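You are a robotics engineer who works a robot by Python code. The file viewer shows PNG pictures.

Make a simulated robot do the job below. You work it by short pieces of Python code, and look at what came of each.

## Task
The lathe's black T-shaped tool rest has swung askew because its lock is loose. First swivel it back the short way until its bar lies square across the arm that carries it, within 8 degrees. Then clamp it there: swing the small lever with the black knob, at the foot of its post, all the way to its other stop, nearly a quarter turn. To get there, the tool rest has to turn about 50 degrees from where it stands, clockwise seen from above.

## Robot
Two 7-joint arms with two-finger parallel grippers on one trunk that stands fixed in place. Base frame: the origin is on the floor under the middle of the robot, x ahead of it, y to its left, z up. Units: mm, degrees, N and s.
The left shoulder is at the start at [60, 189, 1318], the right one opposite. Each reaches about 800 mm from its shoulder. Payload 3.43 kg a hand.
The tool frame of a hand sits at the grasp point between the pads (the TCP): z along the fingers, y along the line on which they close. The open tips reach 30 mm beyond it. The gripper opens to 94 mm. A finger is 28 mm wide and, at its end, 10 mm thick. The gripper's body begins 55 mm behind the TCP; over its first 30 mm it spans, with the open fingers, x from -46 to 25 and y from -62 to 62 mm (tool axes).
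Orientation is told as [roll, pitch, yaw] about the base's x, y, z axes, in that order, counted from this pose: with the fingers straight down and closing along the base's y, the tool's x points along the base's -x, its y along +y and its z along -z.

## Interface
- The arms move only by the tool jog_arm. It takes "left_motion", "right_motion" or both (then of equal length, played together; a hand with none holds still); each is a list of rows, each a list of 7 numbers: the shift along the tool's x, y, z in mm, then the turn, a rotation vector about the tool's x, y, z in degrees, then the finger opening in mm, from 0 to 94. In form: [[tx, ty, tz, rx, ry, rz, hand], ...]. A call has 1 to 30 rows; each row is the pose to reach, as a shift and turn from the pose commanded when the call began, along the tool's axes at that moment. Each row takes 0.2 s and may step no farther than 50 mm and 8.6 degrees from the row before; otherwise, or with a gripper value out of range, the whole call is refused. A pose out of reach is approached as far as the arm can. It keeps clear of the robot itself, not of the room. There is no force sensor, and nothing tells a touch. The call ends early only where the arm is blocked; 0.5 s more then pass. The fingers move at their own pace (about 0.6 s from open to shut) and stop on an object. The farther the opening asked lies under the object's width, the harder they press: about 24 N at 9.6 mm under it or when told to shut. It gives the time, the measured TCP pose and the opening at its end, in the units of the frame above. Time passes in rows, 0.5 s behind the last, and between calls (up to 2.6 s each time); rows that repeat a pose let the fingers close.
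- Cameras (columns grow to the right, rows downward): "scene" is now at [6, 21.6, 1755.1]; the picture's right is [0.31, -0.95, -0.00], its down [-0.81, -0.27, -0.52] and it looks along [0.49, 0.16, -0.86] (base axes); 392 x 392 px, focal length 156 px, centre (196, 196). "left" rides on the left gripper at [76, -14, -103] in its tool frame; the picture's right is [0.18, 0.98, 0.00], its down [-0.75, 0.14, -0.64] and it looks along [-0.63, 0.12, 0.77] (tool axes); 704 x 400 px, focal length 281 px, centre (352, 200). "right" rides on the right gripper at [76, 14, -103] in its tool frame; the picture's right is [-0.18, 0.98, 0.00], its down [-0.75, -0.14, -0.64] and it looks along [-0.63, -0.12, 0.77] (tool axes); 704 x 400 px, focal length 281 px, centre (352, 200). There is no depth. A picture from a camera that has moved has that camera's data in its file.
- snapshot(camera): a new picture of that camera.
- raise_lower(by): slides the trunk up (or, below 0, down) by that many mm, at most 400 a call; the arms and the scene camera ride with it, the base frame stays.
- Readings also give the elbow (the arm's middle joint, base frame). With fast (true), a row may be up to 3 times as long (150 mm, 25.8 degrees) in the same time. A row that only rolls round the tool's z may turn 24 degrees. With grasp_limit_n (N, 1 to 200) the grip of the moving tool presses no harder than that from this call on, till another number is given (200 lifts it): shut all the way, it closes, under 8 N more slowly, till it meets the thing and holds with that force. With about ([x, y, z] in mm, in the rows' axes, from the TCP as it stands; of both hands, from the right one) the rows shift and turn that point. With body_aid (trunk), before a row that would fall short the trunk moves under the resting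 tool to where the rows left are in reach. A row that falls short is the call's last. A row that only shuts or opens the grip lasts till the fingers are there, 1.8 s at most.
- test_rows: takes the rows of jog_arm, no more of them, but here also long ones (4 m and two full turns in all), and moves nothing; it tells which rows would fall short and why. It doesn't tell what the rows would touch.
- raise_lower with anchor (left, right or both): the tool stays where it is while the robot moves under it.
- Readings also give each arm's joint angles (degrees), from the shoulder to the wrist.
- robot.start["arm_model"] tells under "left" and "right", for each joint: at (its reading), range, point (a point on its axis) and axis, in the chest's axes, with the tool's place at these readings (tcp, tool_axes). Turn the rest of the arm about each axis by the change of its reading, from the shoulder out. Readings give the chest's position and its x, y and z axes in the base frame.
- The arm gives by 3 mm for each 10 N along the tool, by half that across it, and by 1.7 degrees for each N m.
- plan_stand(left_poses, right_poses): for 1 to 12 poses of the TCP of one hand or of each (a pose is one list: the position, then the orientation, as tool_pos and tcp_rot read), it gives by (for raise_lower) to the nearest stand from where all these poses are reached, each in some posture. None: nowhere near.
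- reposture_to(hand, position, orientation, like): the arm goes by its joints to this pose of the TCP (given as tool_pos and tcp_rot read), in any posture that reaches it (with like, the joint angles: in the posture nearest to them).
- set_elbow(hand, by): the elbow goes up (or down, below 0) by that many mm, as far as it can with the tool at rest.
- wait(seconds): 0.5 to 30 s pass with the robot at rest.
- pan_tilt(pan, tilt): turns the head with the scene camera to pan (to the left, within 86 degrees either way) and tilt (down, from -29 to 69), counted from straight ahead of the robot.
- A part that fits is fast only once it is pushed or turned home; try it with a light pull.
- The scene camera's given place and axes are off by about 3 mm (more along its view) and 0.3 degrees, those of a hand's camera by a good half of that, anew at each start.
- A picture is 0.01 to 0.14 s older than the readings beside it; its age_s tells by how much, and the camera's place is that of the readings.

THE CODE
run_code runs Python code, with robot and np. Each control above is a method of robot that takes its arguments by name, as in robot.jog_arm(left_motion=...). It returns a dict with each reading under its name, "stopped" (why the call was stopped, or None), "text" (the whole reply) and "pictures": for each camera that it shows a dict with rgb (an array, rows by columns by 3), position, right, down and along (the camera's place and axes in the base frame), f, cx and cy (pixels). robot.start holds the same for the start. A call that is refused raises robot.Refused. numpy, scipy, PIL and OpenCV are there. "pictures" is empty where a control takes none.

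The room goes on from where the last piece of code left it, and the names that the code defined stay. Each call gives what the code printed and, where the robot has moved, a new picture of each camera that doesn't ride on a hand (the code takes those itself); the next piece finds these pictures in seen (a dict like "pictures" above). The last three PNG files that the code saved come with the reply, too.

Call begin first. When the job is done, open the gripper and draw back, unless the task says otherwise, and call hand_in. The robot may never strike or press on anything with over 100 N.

Request:
begin()

```text
The code runs in /workdir/runs/start0.
time_s: 0.0
left_tool_pos: [365.8, 192.3, 1268.2]
left_tcp_rot: [-0.1, 0.0, 0.0]
left_grip_width: 93.9
left_joint angles: [0.7, 8.9, -1.3, 124.0, 0.0, 48.4, -0.7]
left_elbow: [139.7, 189.8, 1628.5]
right_tool_pos: [332.7, -107.8, 1298.6]
right_tcp_rot: [0.0, -0.1, 0.1]
right_grip_width: 94.1
right_joint angles: [-16.5, 2.7, -1.9, 125.1, 0.0, 54.1, 16.5]
right_elbow: [101.9, -175.6, 1634.1]
trunk travel left (down, up): [-890.0, 100.0]
chest position: [2.8, -0.1, 1317.0]
chest axes: [[1.0, 0.0, -0.0008], [0.0, 1.0, -0.0002], [0.0008, 0.0002, 1.0]]
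head pan, tilt: [18.2, 58.9]
at 0 s; pictures: scene
```

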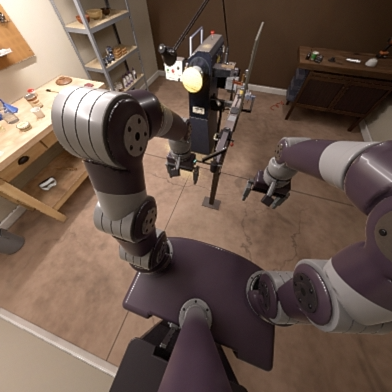

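```python
from PIL import Image
import json
print(robot.start.keys())
print(json.dumps(robot.start['arm_model'],default=str)[:3000])
def save(p,name,s=2,crop=None):
    im=Image.fromarray(p['rgb'])
    if crop: im=im.crop(crop)
    im=im.resize((int(im.width*s),int(im.height*s)),Image.LANCZOS); im.save(name)
P={}
for c in ['scene','left','right']:
    r=robot.snapshot(camera=c); p=r['pictures'][c]; P[c]=p
    print(c,{k:v for k,v in p.items() if k!='rgb'})
    save(p,c+'.png',3 if c=='scene' else 2)
```

```text
dict_keys(['stopped', 'text', 'time_s', 'left_tool_pos', 'left_tcp_rot', 'left_grip_width', 'left_joint angles', 'left_elbow', 'right_tool_pos', 'right_tcp_rot', 'right_grip_width', 'right_joint angles', 'right_elbow', 'trunk travel left (down, up)', 'chest position', 'chest axes', 'head pan, tilt', 'pictures', 'arm_model'])
{"left": {"at": [0.71, 8.88, -1.3, 123.98, 0.0, 48.43, -0.71], "range": [[-129.0, 129.0], [-18.0, 155.0], [-26.0, 95.0], [2.0, 147.0], [-164.0, 164.0], [-115.0, 55.0], [-172.0, 172.0]], "point": [[59.0, 188.6, -99.5], [58.9, 188.6, 0.5], [83.3, 188.8, 157.4], [138.4, 189.5, 310.2], [226.2, 190.6, 278.8], [363.9, 192.3, 156.9], [364.0, 192.3, 86.9]], "axis": [[-0.0008, -0.0002, 1.0], [-0.0123, 0.9999, 0.0002], [-0.0123, 0.9999, 0.0002], [-0.0123, 0.9999, 0.0002], [-0.7487, -0.0093, 0.6628], [-0.0123, 0.9999, 0.0002], [-0.0009, -0.0002, 1.0]], "slides": [false, false, false, false, false, false, false], "tcp": [364.1, 192.3, -48.1], "tool_axes": [[-1.0, 0.0, -0.0009], [0.0, 1.0, 0.0002], [0.0009, 0.0002, -1.0]]}, "right": {"at": [-16.53, 2.66, -1.85, 125.11, -0.01, 54.09, 16.54], "range": [[-129.0, 129.0], [-18.0, 155.0], [-26.0, 95.0], [2.0, 147.0], [-164.0, 164.0], [-115.0, 55.0], [-172.0, 172.0]], "point": [[59.0, -189.1, -99.6], [58.9, -189.1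, 0.4], [65.8, -187.0, 159.0], [101.1, -176.5, 317.3], [187.8, -150.8, 294.7], [330.7, -108.4, 186.9], [330.7, -108.4, 116.9]], "axis": [[0.0008, 0.0002, -1.0], [-0.2845, 0.9587, -0.0001], [-0.2845, 0.9587, -0.0001], [-0.2845, 0.9587, -0.0001], [0.7769, 0.2305, -0.5859], [-0.2845, 0.9587, -0.0002], [0.0009, 0.0001, -1.0]], "slides": [false, false, false, false, false, false, false], "tcp": [330.9, -108.4, -18.1], "tool_axes": [[-1.0, 0.0001, -0.0009], [0.0001, 1.0, 0.0001], [0.0009, 0.0001, -1.0]]}}
scene {'position': array([   6. ,   21.6, 1755.1]), 'right': array([ 3.121e-01, -9.500e-01, -1.000e-04]), 'down': array([-0.814 , -0.2674, -0.5158]), 'along': array([ 0.49  ,  0.161 , -0.8567]), 'f': 156.3, 'cx': 196.0, 'cy': 196.0, 'age_s': 0.045}
left {'position': array([ 289.5,  179.1, 1369.8]), 'right': array([-1.849e-01,  9.827e-01, -5.000e-04]), 'down': array([0.7535, 0.142 , 0.642 ]), 'along': array([ 0.6309,  0.1183, -0.7667]), 'f': 281.1, 'cx': 352.0, 'cy': 200.0, 'age_s': 0.043}
right {'position': array([ 258.7,  -94.7, 1402.2]), 'right': array([1.850e-01, 9.828e-01, 3.000e-04]), 'down': array([ 0.754 , -0.1421,  0.6413]), 'along': array([ 0.6303, -0.1184, -0.7673]), 'f': 281.1, 'cx': 352.0, 'cy': 200.0, 'age_s': 0.033}
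at 0 s; pictures: scene.png, left.png, right.png
```

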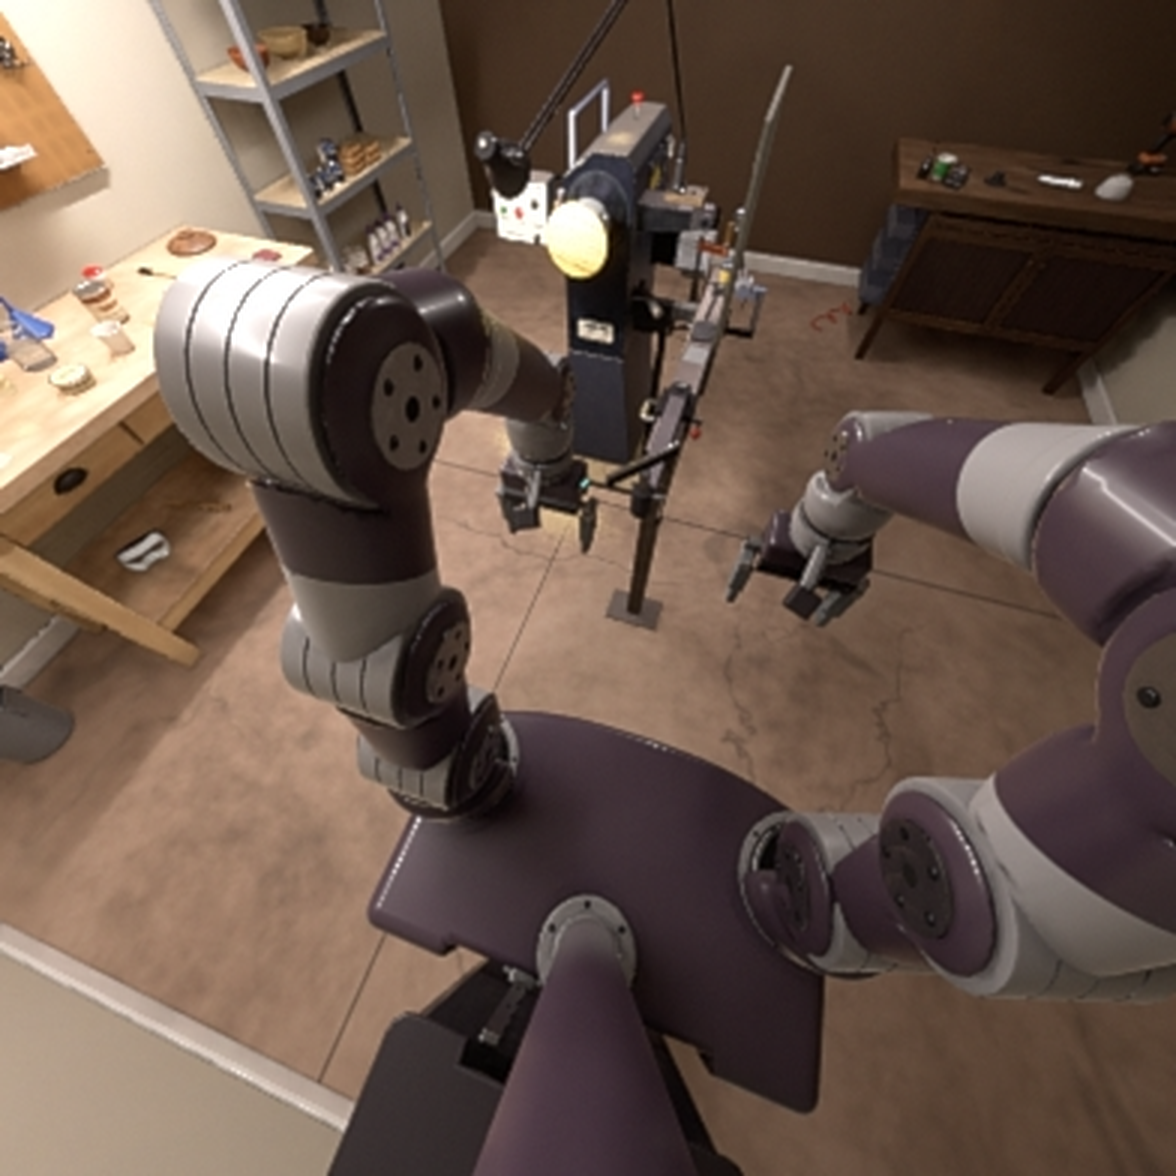

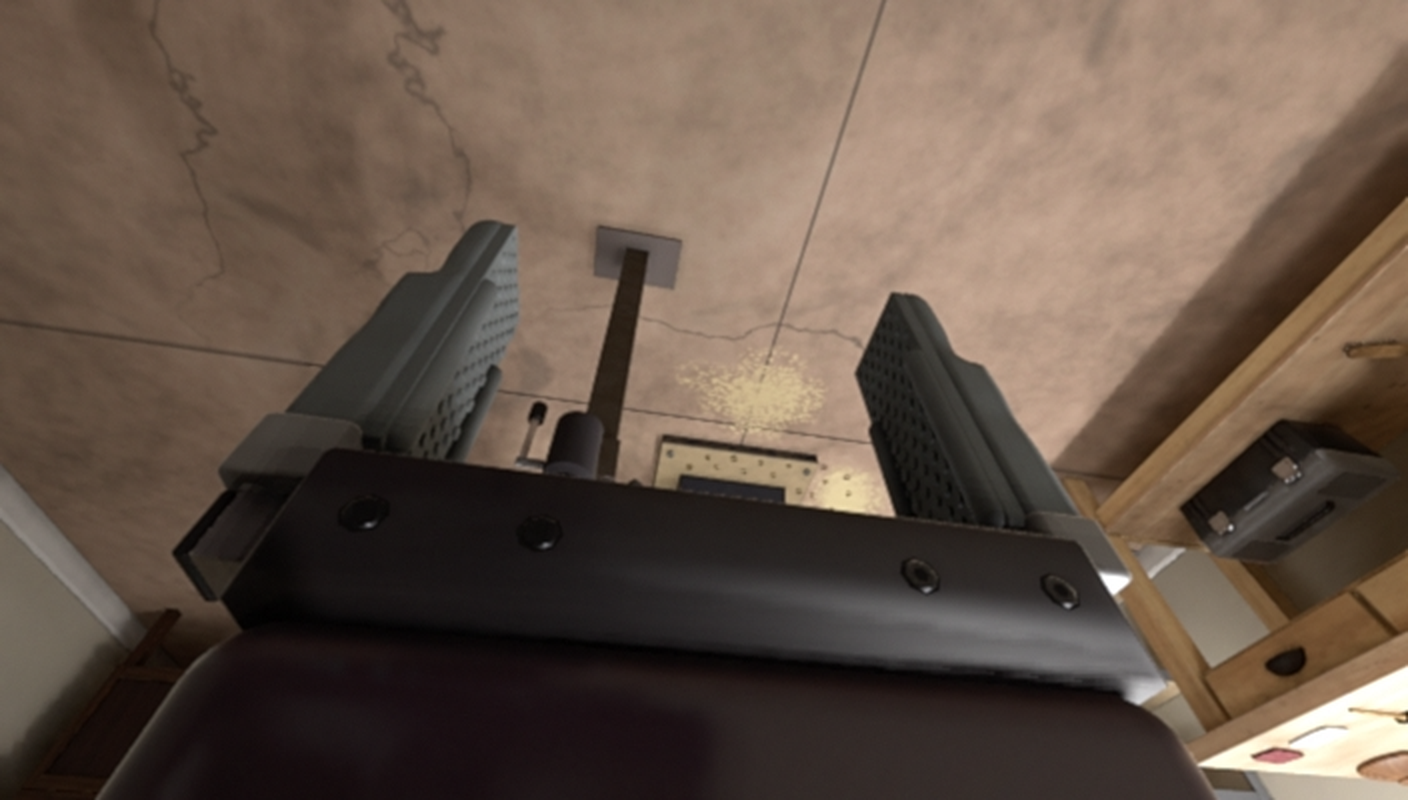

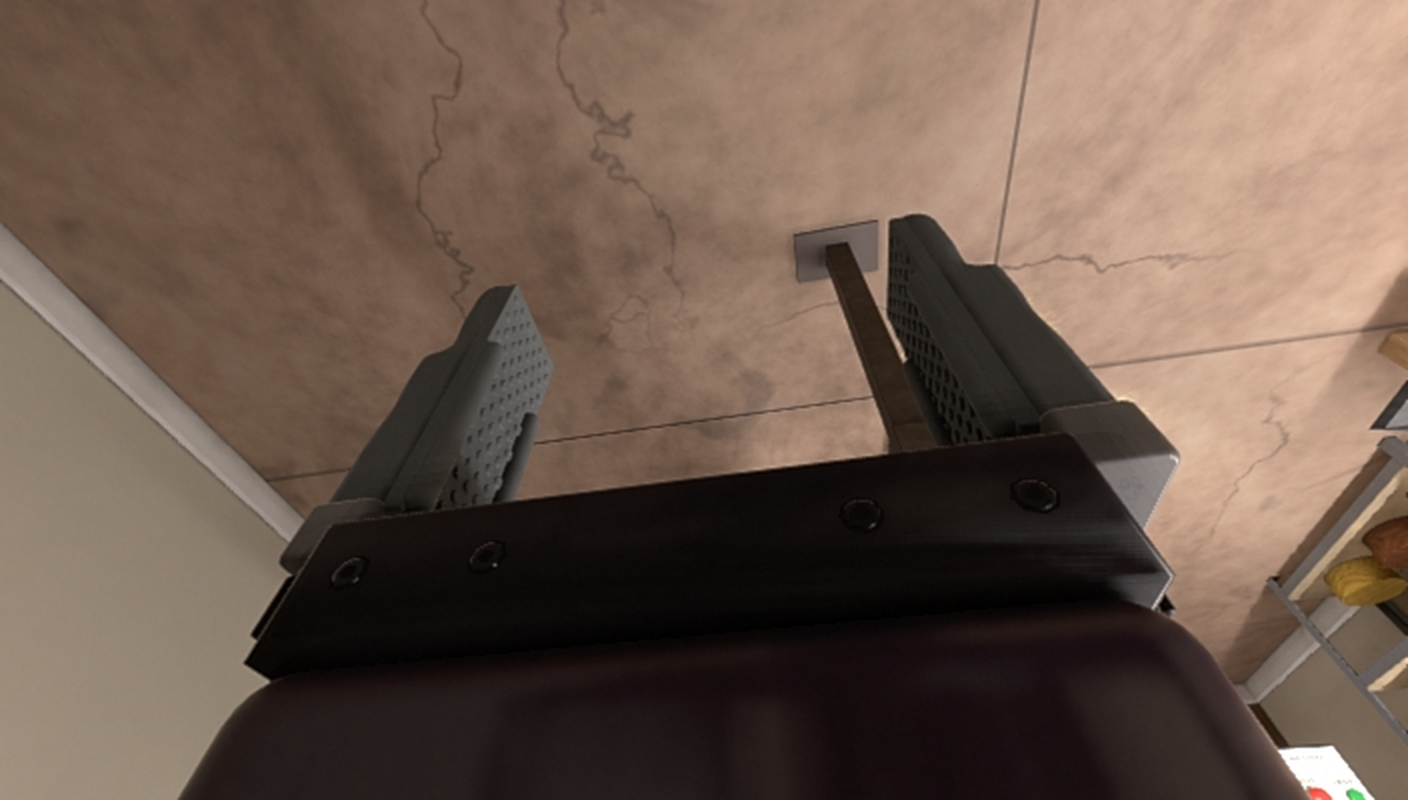

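```python
save(P['scene'],'a.png',8,(160,40,280,220))
r=robot.pan_tilt(pan=0,tilt=45)
print(r['text'])
p=robot.snapshot(camera='scene')['pictures']['scene']; S1=p
save(p,'b.png',8,(120,60,240,240))
```

```text
time_s: 1.2
left_tool_pos: [365.9, 192.3, 1268.5]
left_tcp_rot: [-0.1, 0.1, 0.0]
left_grip_width: 93.9
left_joint angles: [0.7, 8.9, -1.3, 123.9, 0.0, 48.5, -0.7]
left_elbow: [139.7, 189.8, 1628.5]
right_tool_pos: [332.8, -107.9, 1299.0]
right_tcp_rot: [0.0, 0.0, 0.1]
right_grip_width: 94.1
right_joint angles: [-16.5, 2.7, -1.9, 125.0, 0.0, 54.2, 16.5]
right_elbow: [101.9, -175.4, 1635.1]
trunk travel left (down, up): [-890.0, 100.0]
chest position: [2.8, -0.1, 1317.0]
chest axes: [[1.0, 0.0, -0.0009], [0.0, 1.0, -0.0002], [0.0009, 0.0002, 1.0]]
head pan, tilt: [0.0, 44.9]
at 1 s; pictures: scene, a.png, b.png
```

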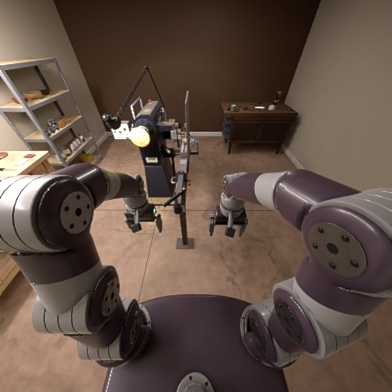

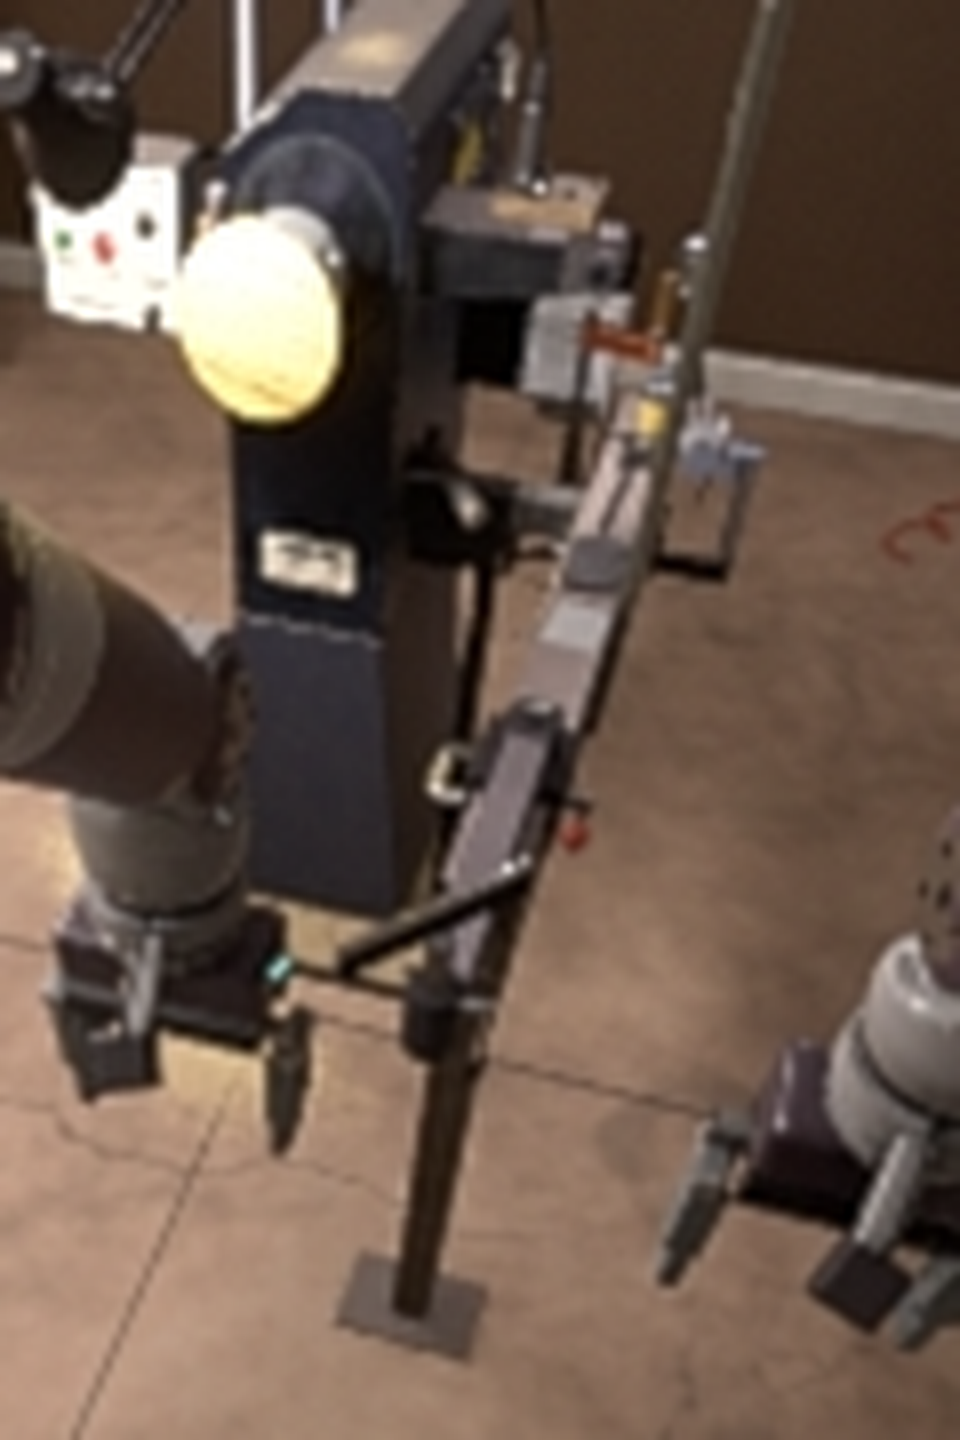

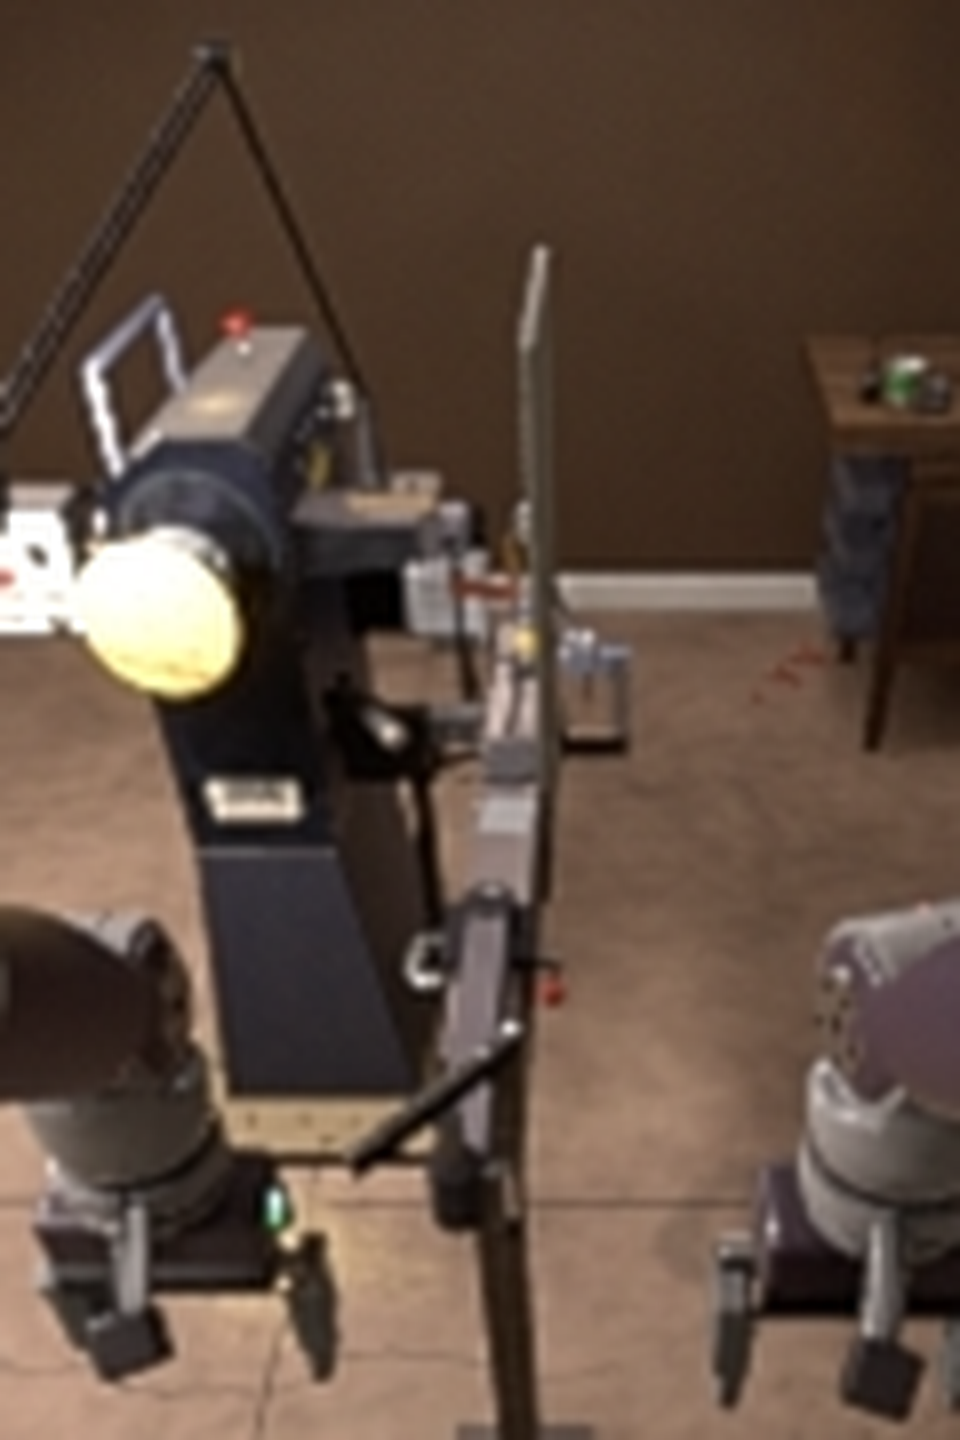

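```python
from scipy.spatial.transform import Rotation as Rot
R0=np.diag([-1.,1,-1])
def ray(p,u,v):
    d=np.array(p['along'])+np.array(p['right'])*(u-p['cx'])/p['f']+np.array(p['down'])*(v-p['cy'])/p['f']
    return np.array(p['position'],float),d/np.linalg.norm(d)
def tri(obs):
    A=np.zeros((3,3));b=np.zeros(3)
    rs=[ray(*o) for o in obs]
    for o,d in rs:
        M=np.eye(3)-np.outer(d,d);A+=M;b+=M@o
    X=np.linalg.solve(A,b)
    return X,[round(float(np.linalg.norm(np.cross(X-o,d))),1) for o,d in rs]
def proj(p,X):
    d=np.array(X,float)-p['position'];z=d@p['along']
    return np.array([p['cx']+p['f']*(d@p['right'])/z,p['cy']+p['f']*(d@p['down'])/z])
def atz(p,u,v,z):
    o,d=ray(p,u,v);return o+d*(z-o[2])/d[2]
print(tri([(S1,120+457/8,60+1215/8),(P['left'],579/2,425/2)]))
print(tri([(S1,185,243),(P['left'],638/2,258/2),(P['right'],837/2,252/2)]))
def Rm(rpy): return Rot.from_euler('xyz',rpy,degrees=True).as_matrix()@R0
def rpy(R): return Rot.from_matrix(R@R0.T).as_euler('xyz',degrees=True)
print(S1['position'],S1['along'])
```

```text
(array([688.45442892, 126.87614645, 955.12372204]), [2.0, 2.0])
(array([964.48041622, 131.98494974,  16.99099233]), [4.6, 1.7, 2.9])
[2.2900e+01 5.0000e-01 1.7734e+03] [ 7.075e-01  4.000e-04 -7.068e-01]
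at 1 s; pictures: none, as the robot has not moved
```

```python
last=robot.wait(seconds=0.5)
def pose(h): return np.array(last[h+'_tool_pos'],float),Rm(last[h+'_tcp_rot'])
def mkrows(h,pos,R,grip,step=30,astep=6,start=None):
    p0,Ra=pose(h) if start is None else start
    dp=Ra.T@(np.array(pos,float)-p0); rv=Rot.from_matrix(Ra.T@R).as_rotvec(degrees=True)
    n=int(max(1,np.ceil(np.linalg.norm(dp)/step),np.ceil(np.linalg.norm(rv)/astep)))
    return [[*map(float,dp*k/n),*map(float,rv*k/n),float(grip)] for k in range(1,n+1)]
def show(r,h):
    print('t',r['time_s'],'stopped',r['stopped'],h,r[h+'_tool_pos'],r[h+'_tcp_rot'],r[h+'_grip_width'],'J',r[h+'_joint angles'],'elbow',r[h+'_elbow'],'chest',r['chest position'])
def move(h,pos,rot,grip,step=30,astep=6,test=False,**kw):
    global last
    R=Rm(rot) if np.shape(rot)==(3,) else rot
    rows=mkrows(h,pos,R,grip,step,astep)
    if test:
        print(robot.test_rows(**{h+'_motion':rows})['text']);return
    r=robot.jog_arm(**{h+'_motion':rows},**kw); last=r; show(r,h)
    return r
def snap(c,name=None,s=2,crop=None):
    p=robot.snapshot(camera=c)['pictures'][c]
    if name: save(p,name,s,crop)
    return p
move('left',[490,150,1240],[0,-25,0],94,test=True)
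r=move('left',[490,150,1240],[0,-25,0],94)
print(r['text'])
L1=snap('left','a.png')
```

```text
every row is in reach
t 3.2 stopped None left [490.6, 149.1, 1240.0] [0.0, -25.1, -0.2] 93.9 J [-6.5, 17.5, 3.5, 116.9, -8.8, 17.3, 14.2] elbow [195.7, 175.6, 1604.7] chest [2.2, -0.7, 1317.4]
time_s: 3.2
left_tool_pos: [490.6, 149.1, 1240.0]
left_tcp_rot: [0.0, -25.1, -0.2]
left_grip_width: 93.9
left_joint angles: [-6.5, 17.5, 3.5, 116.9, -8.8, 17.3, 14.2]
left_elbow: [195.7, 175.6, 1604.7]
right_tool_pos: [333.7, -109.3, 1298.5]
right_tcp_rot: [0.0, 0.0, 0.1]
right_grip_width: 94.1
right_joint angles: [-16.5, 2.6, -1.9, 125.1, 0.0, 54.2, 16.5]
right_elbow: [103.5, -176.3, 1636.0]
left joints allow a turn about the tool's z of: [190.0, -150.0]
trunk travel left (down, up): [-890.0, 100.0]
chest position: [2.2, -0.7, 1317.4]
chest axes: [[1.0, 0.0, -0.0015], [0.0, 1.0, 0.0], [0.0015, 0.0, 1.0]]
head pan, tilt: [0.0, 44.9]
at 3 s; pictures: scene, a.png
```

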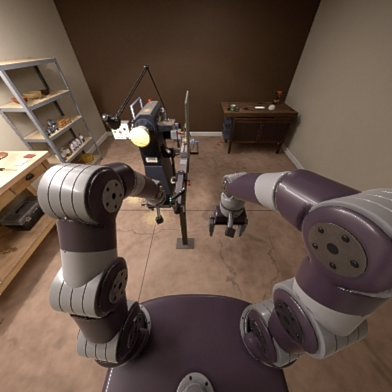

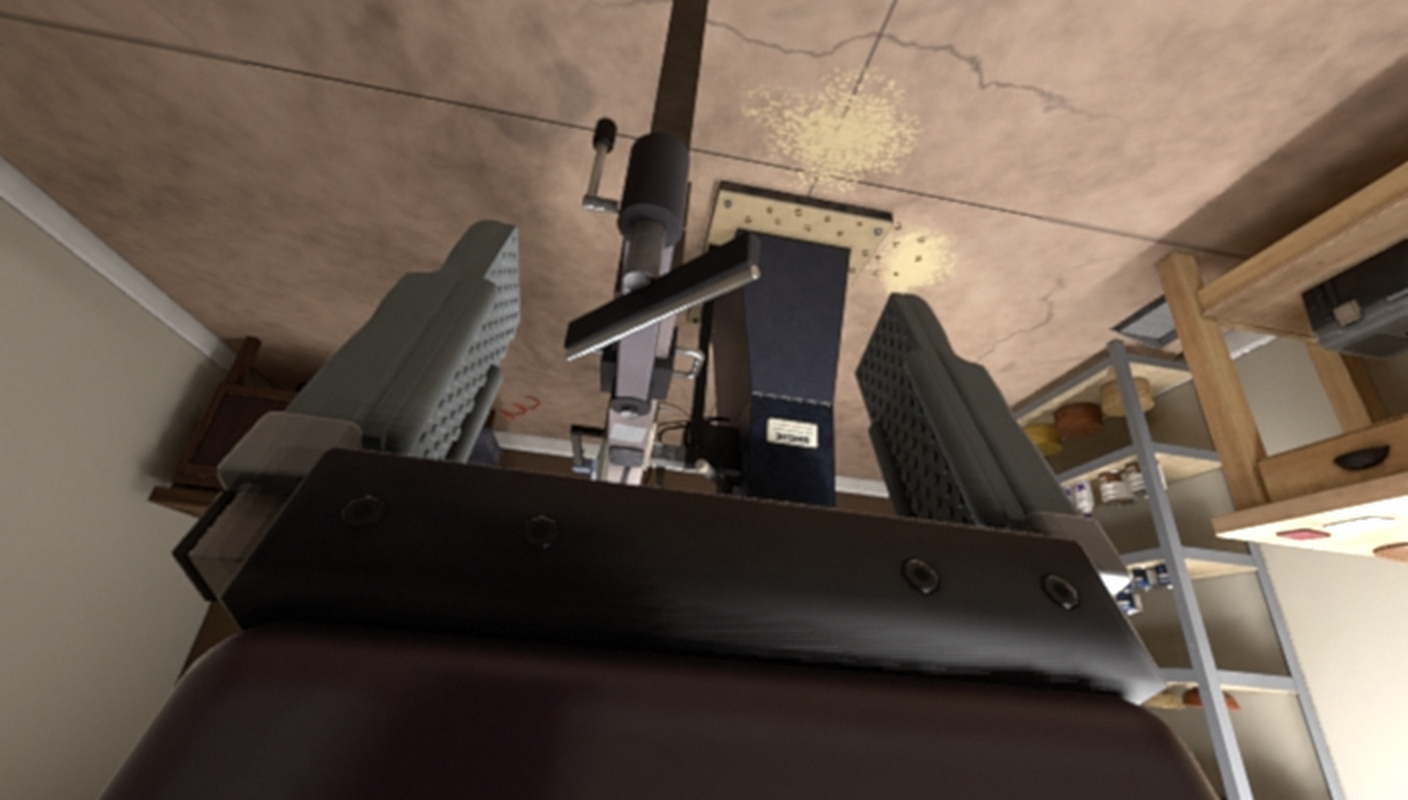

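```python
save(L1,'a.png',7,(260,40,400,220))
move('right',[540,-70,1120],[0,-35,40],94,test=True)
```

```text
every row is in reach
at 3 s; pictures: scene, a.png
```

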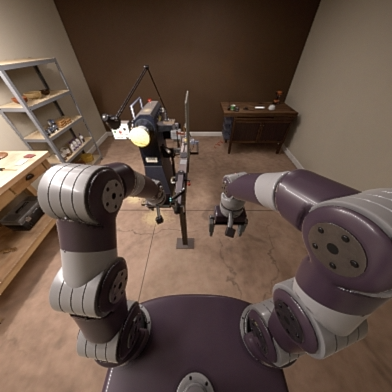

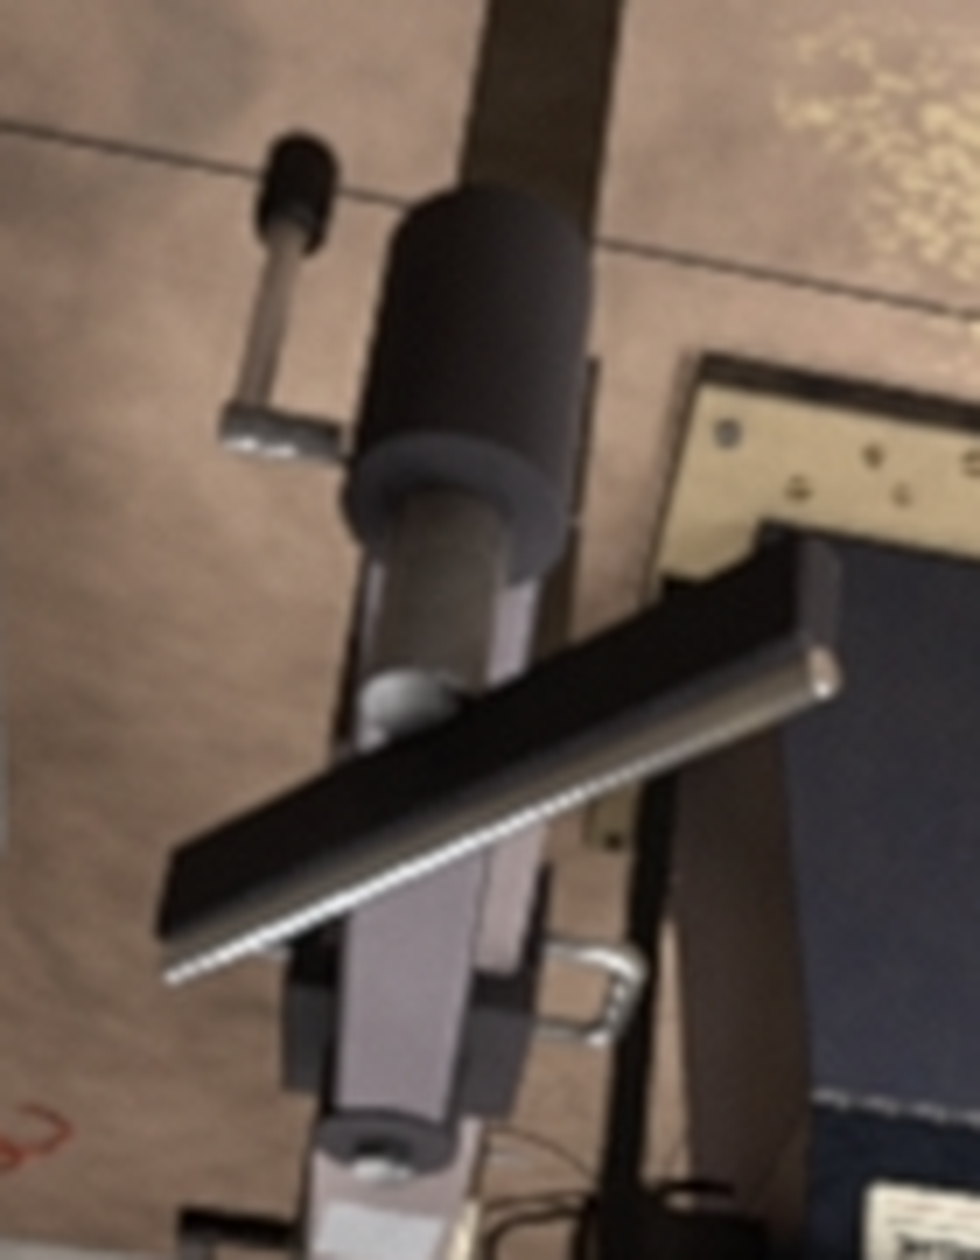

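```python
r=move('right',[560,-70,1120],[0,-35,50],94)
R1=snap('right','a.png')
```

```text
t 6.4 stopped None right [560.1, -67.7, 1119.0] [-0.1, -34.8, 50.1] 94.1 J [-4.1, 31.4, 32.5, 81.5, 71.8, 25.6, -110.3] elbow [300.1, -171.5, 1491.3] chest [2.8, -0.0, 1318.0]
at 6 s; pictures: scene, a.png
```

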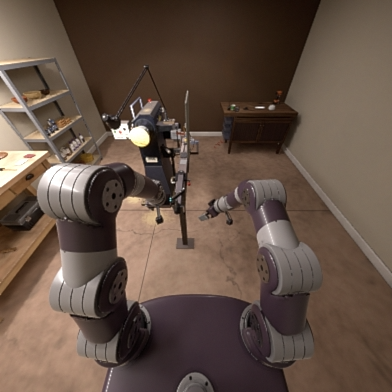

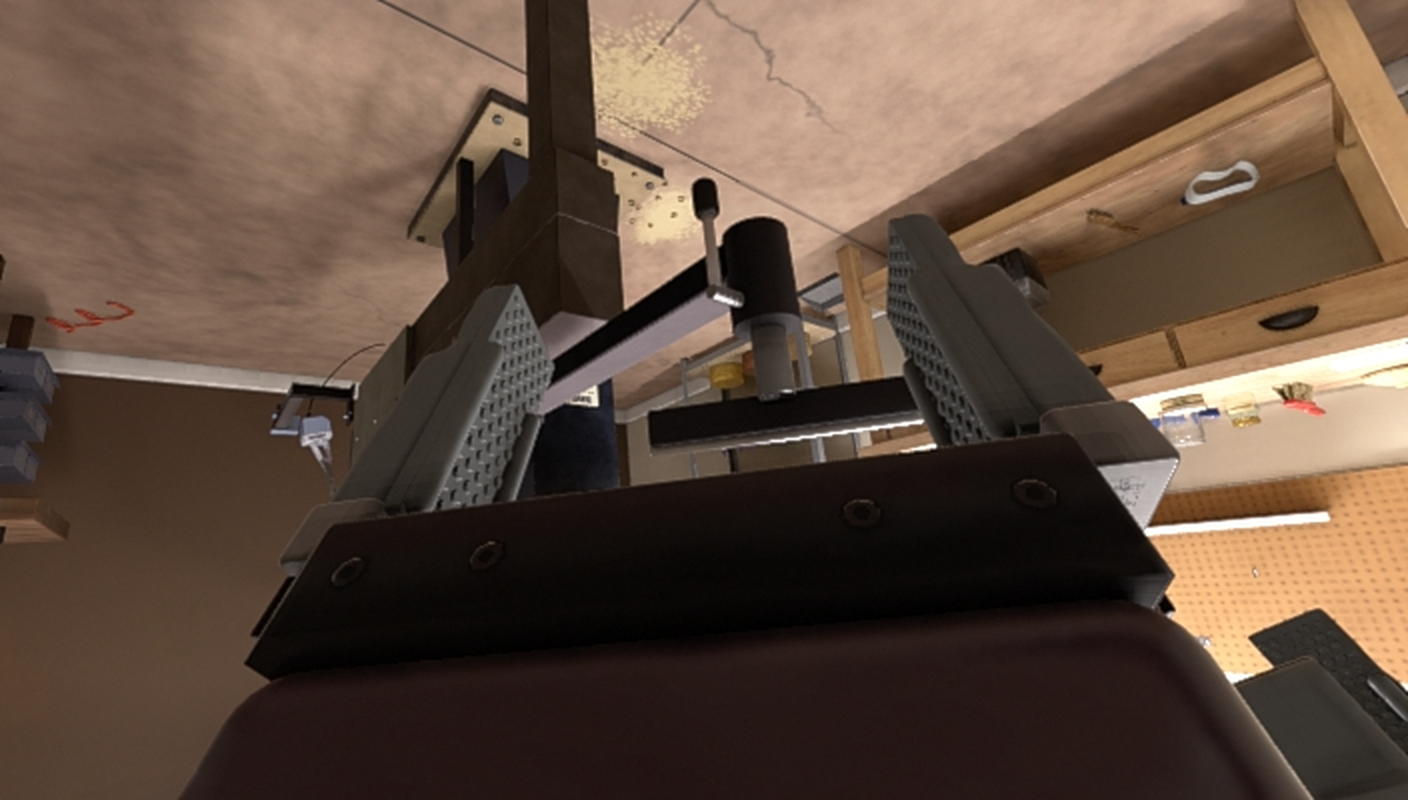

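```python
save(R1,'a.png',7,(260,70,480,240))
```

```text
at 6 s; pictures: a.png
```

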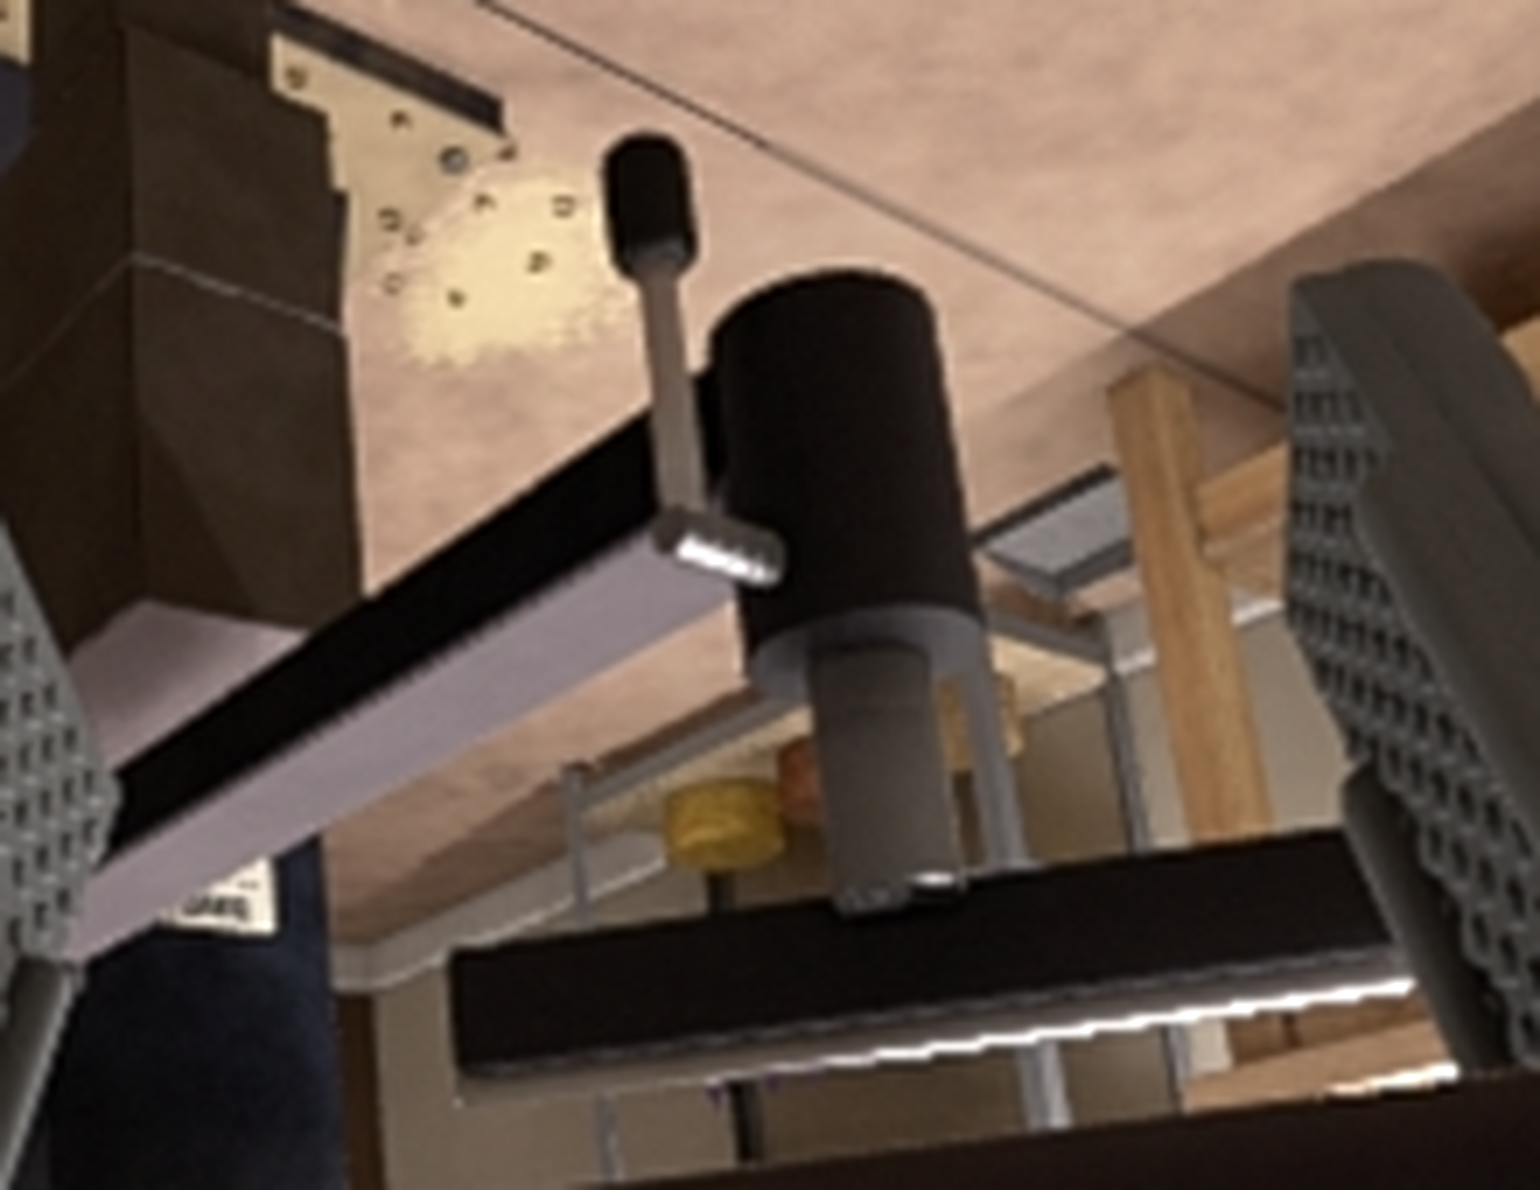

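```python
np.set_printoptions(precision=1,suppress=True)
l=lambda x,y:(L1,260+x/7,40+y/7)
rr=lambda x,y:(R1,260+x/7,70+y/7)
for n,o in dict(knob=[l(297,192),rr(648,205)],lever_root=[l(252,425),rr(683,532)],stud_in=[l(350,445),rr(765,560)],
   sock_top=[l(455,510),rr(865,660)],bar_far_top=[l(170,965),rr(465,1088)],bar_far_low=[l(175,850),rr(452,950)],post_top=[l(420,720),rr(900,890)]).items():
    print(n,tri(o))
X,_=tri([l(170,965),rr(465,1088)])
print(atz(*l(822,672),X[2]))
```

```text
knob (array([700.4,  79.8, 929.7]), [0.1, 0.1])
lever_root (array([702.4,  80.7, 997.6]), [0.3, 0.3])
stud_in (array([702.1, 101.5, 998.4]), [0.2, 0.2])
sock_top (array([ 700.2,  125.3, 1014. ]), [1.2, 1.2])
bar_far_top (array([ 776.8,   76.3, 1087.1]), [0.9, 0.9])
bar_far_low (array([ 772.4,   72.7, 1060.2]), [0.6, 0.6])
post_top (array([ 702. ,  125.2, 1063.2]), [1.7, 1.7])
[ 640.   192.2 1087.1]
at 6 s; pictures: none, as the robot has not moved
```

```python
print(robot.plan_stand(left_poses=[[705,130,1075,0,0,-40],[707,125,1075,0,0,-90],[705,130,1190,0,0,-40]])['text'])
move('left',[640,140,1210],[0,-20,0],94,test=True)
r=move('left',[640,140,1210],[0,-20,0],94)
L2=snap('left','a.png')
save(seen['scene'],'b.png',1)
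p=snap('scene','b.png',6,(90,60,260,260))
```

```text
by: None
every row is in reach
t 8.7 stopped None left [639.3, 140.4, 1211.2] [0.3, -20.0, -0.1] 93.9 J [-5.5, 49.0, -4.2, 75.1, -3.4, 40.2, 7.7] elbow [315.3, 162.8, 1507.6] chest [3.2, -0.0, 1318.0]
at 9 s; pictures: scene, a.png, b.png
```

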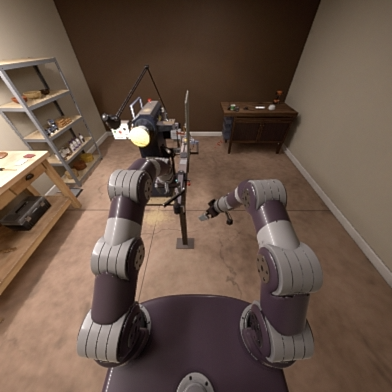

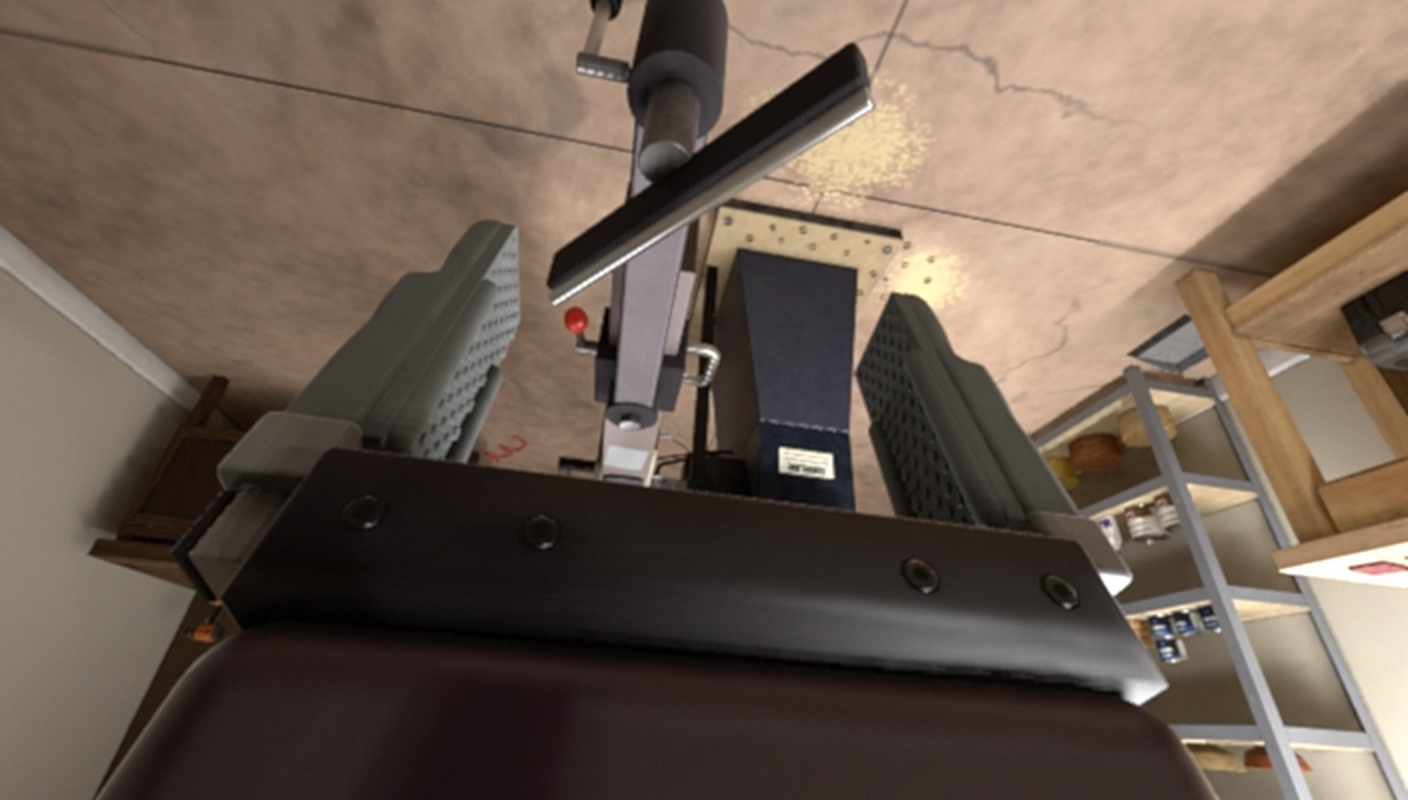

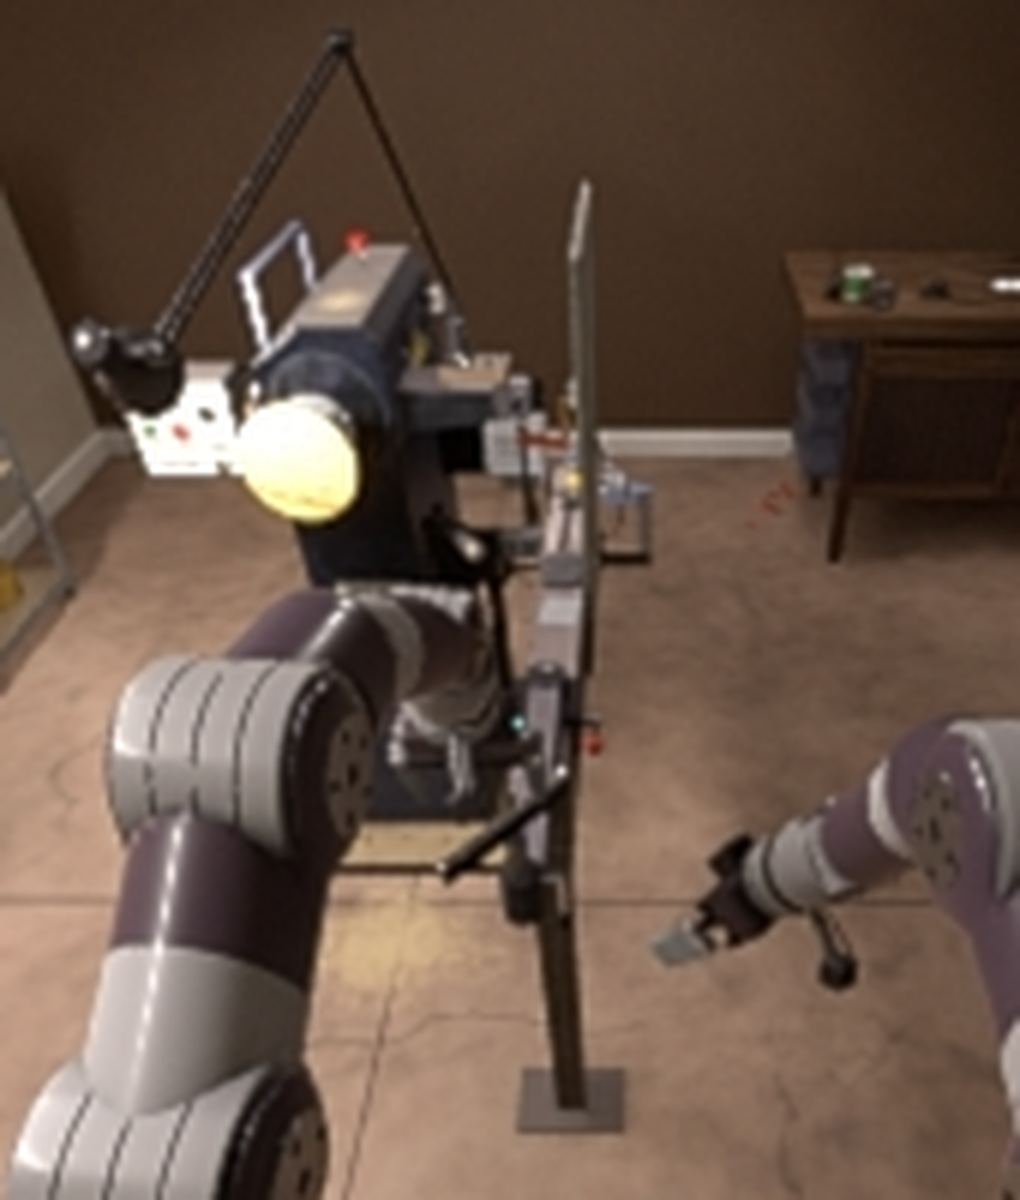

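```python
save(L2,'a.png',7,(260,0,460,220))
def Rax(ax,a): return Rot.from_rotvec(np.array(ax,float)/np.linalg.norm(ax)*a,degrees=True).as_matrix()
for z in [1075,1150]:
  for pit in [0,-10,-20,-30]:
    for yaw in [-40,-90]:
        print(z,pit,yaw,robot.plan_stand(left_poses=[[705,130,z,0,pit,yaw]])['text'])
```

```text
1075 0 -40 by: None
1075 0 -90 by: None
1075 -10 -40 by: None
1075 -10 -90 by: None
1075 -20 -40 by: None
1075 -20 -90 by: None
1075 -30 -40 by: None
1075 -30 -90 by: None
1150 0 -40 by: None
1150 0 -90 by: None
1150 -10 -40 by: None
1150 -10 -90 by: None
1150 -20 -40 by: None
1150 -20 -90 by: None
1150 -30 -40 by: None
1150 -30 -90 by: None
at 9 s; pictures: scene, a.png
```

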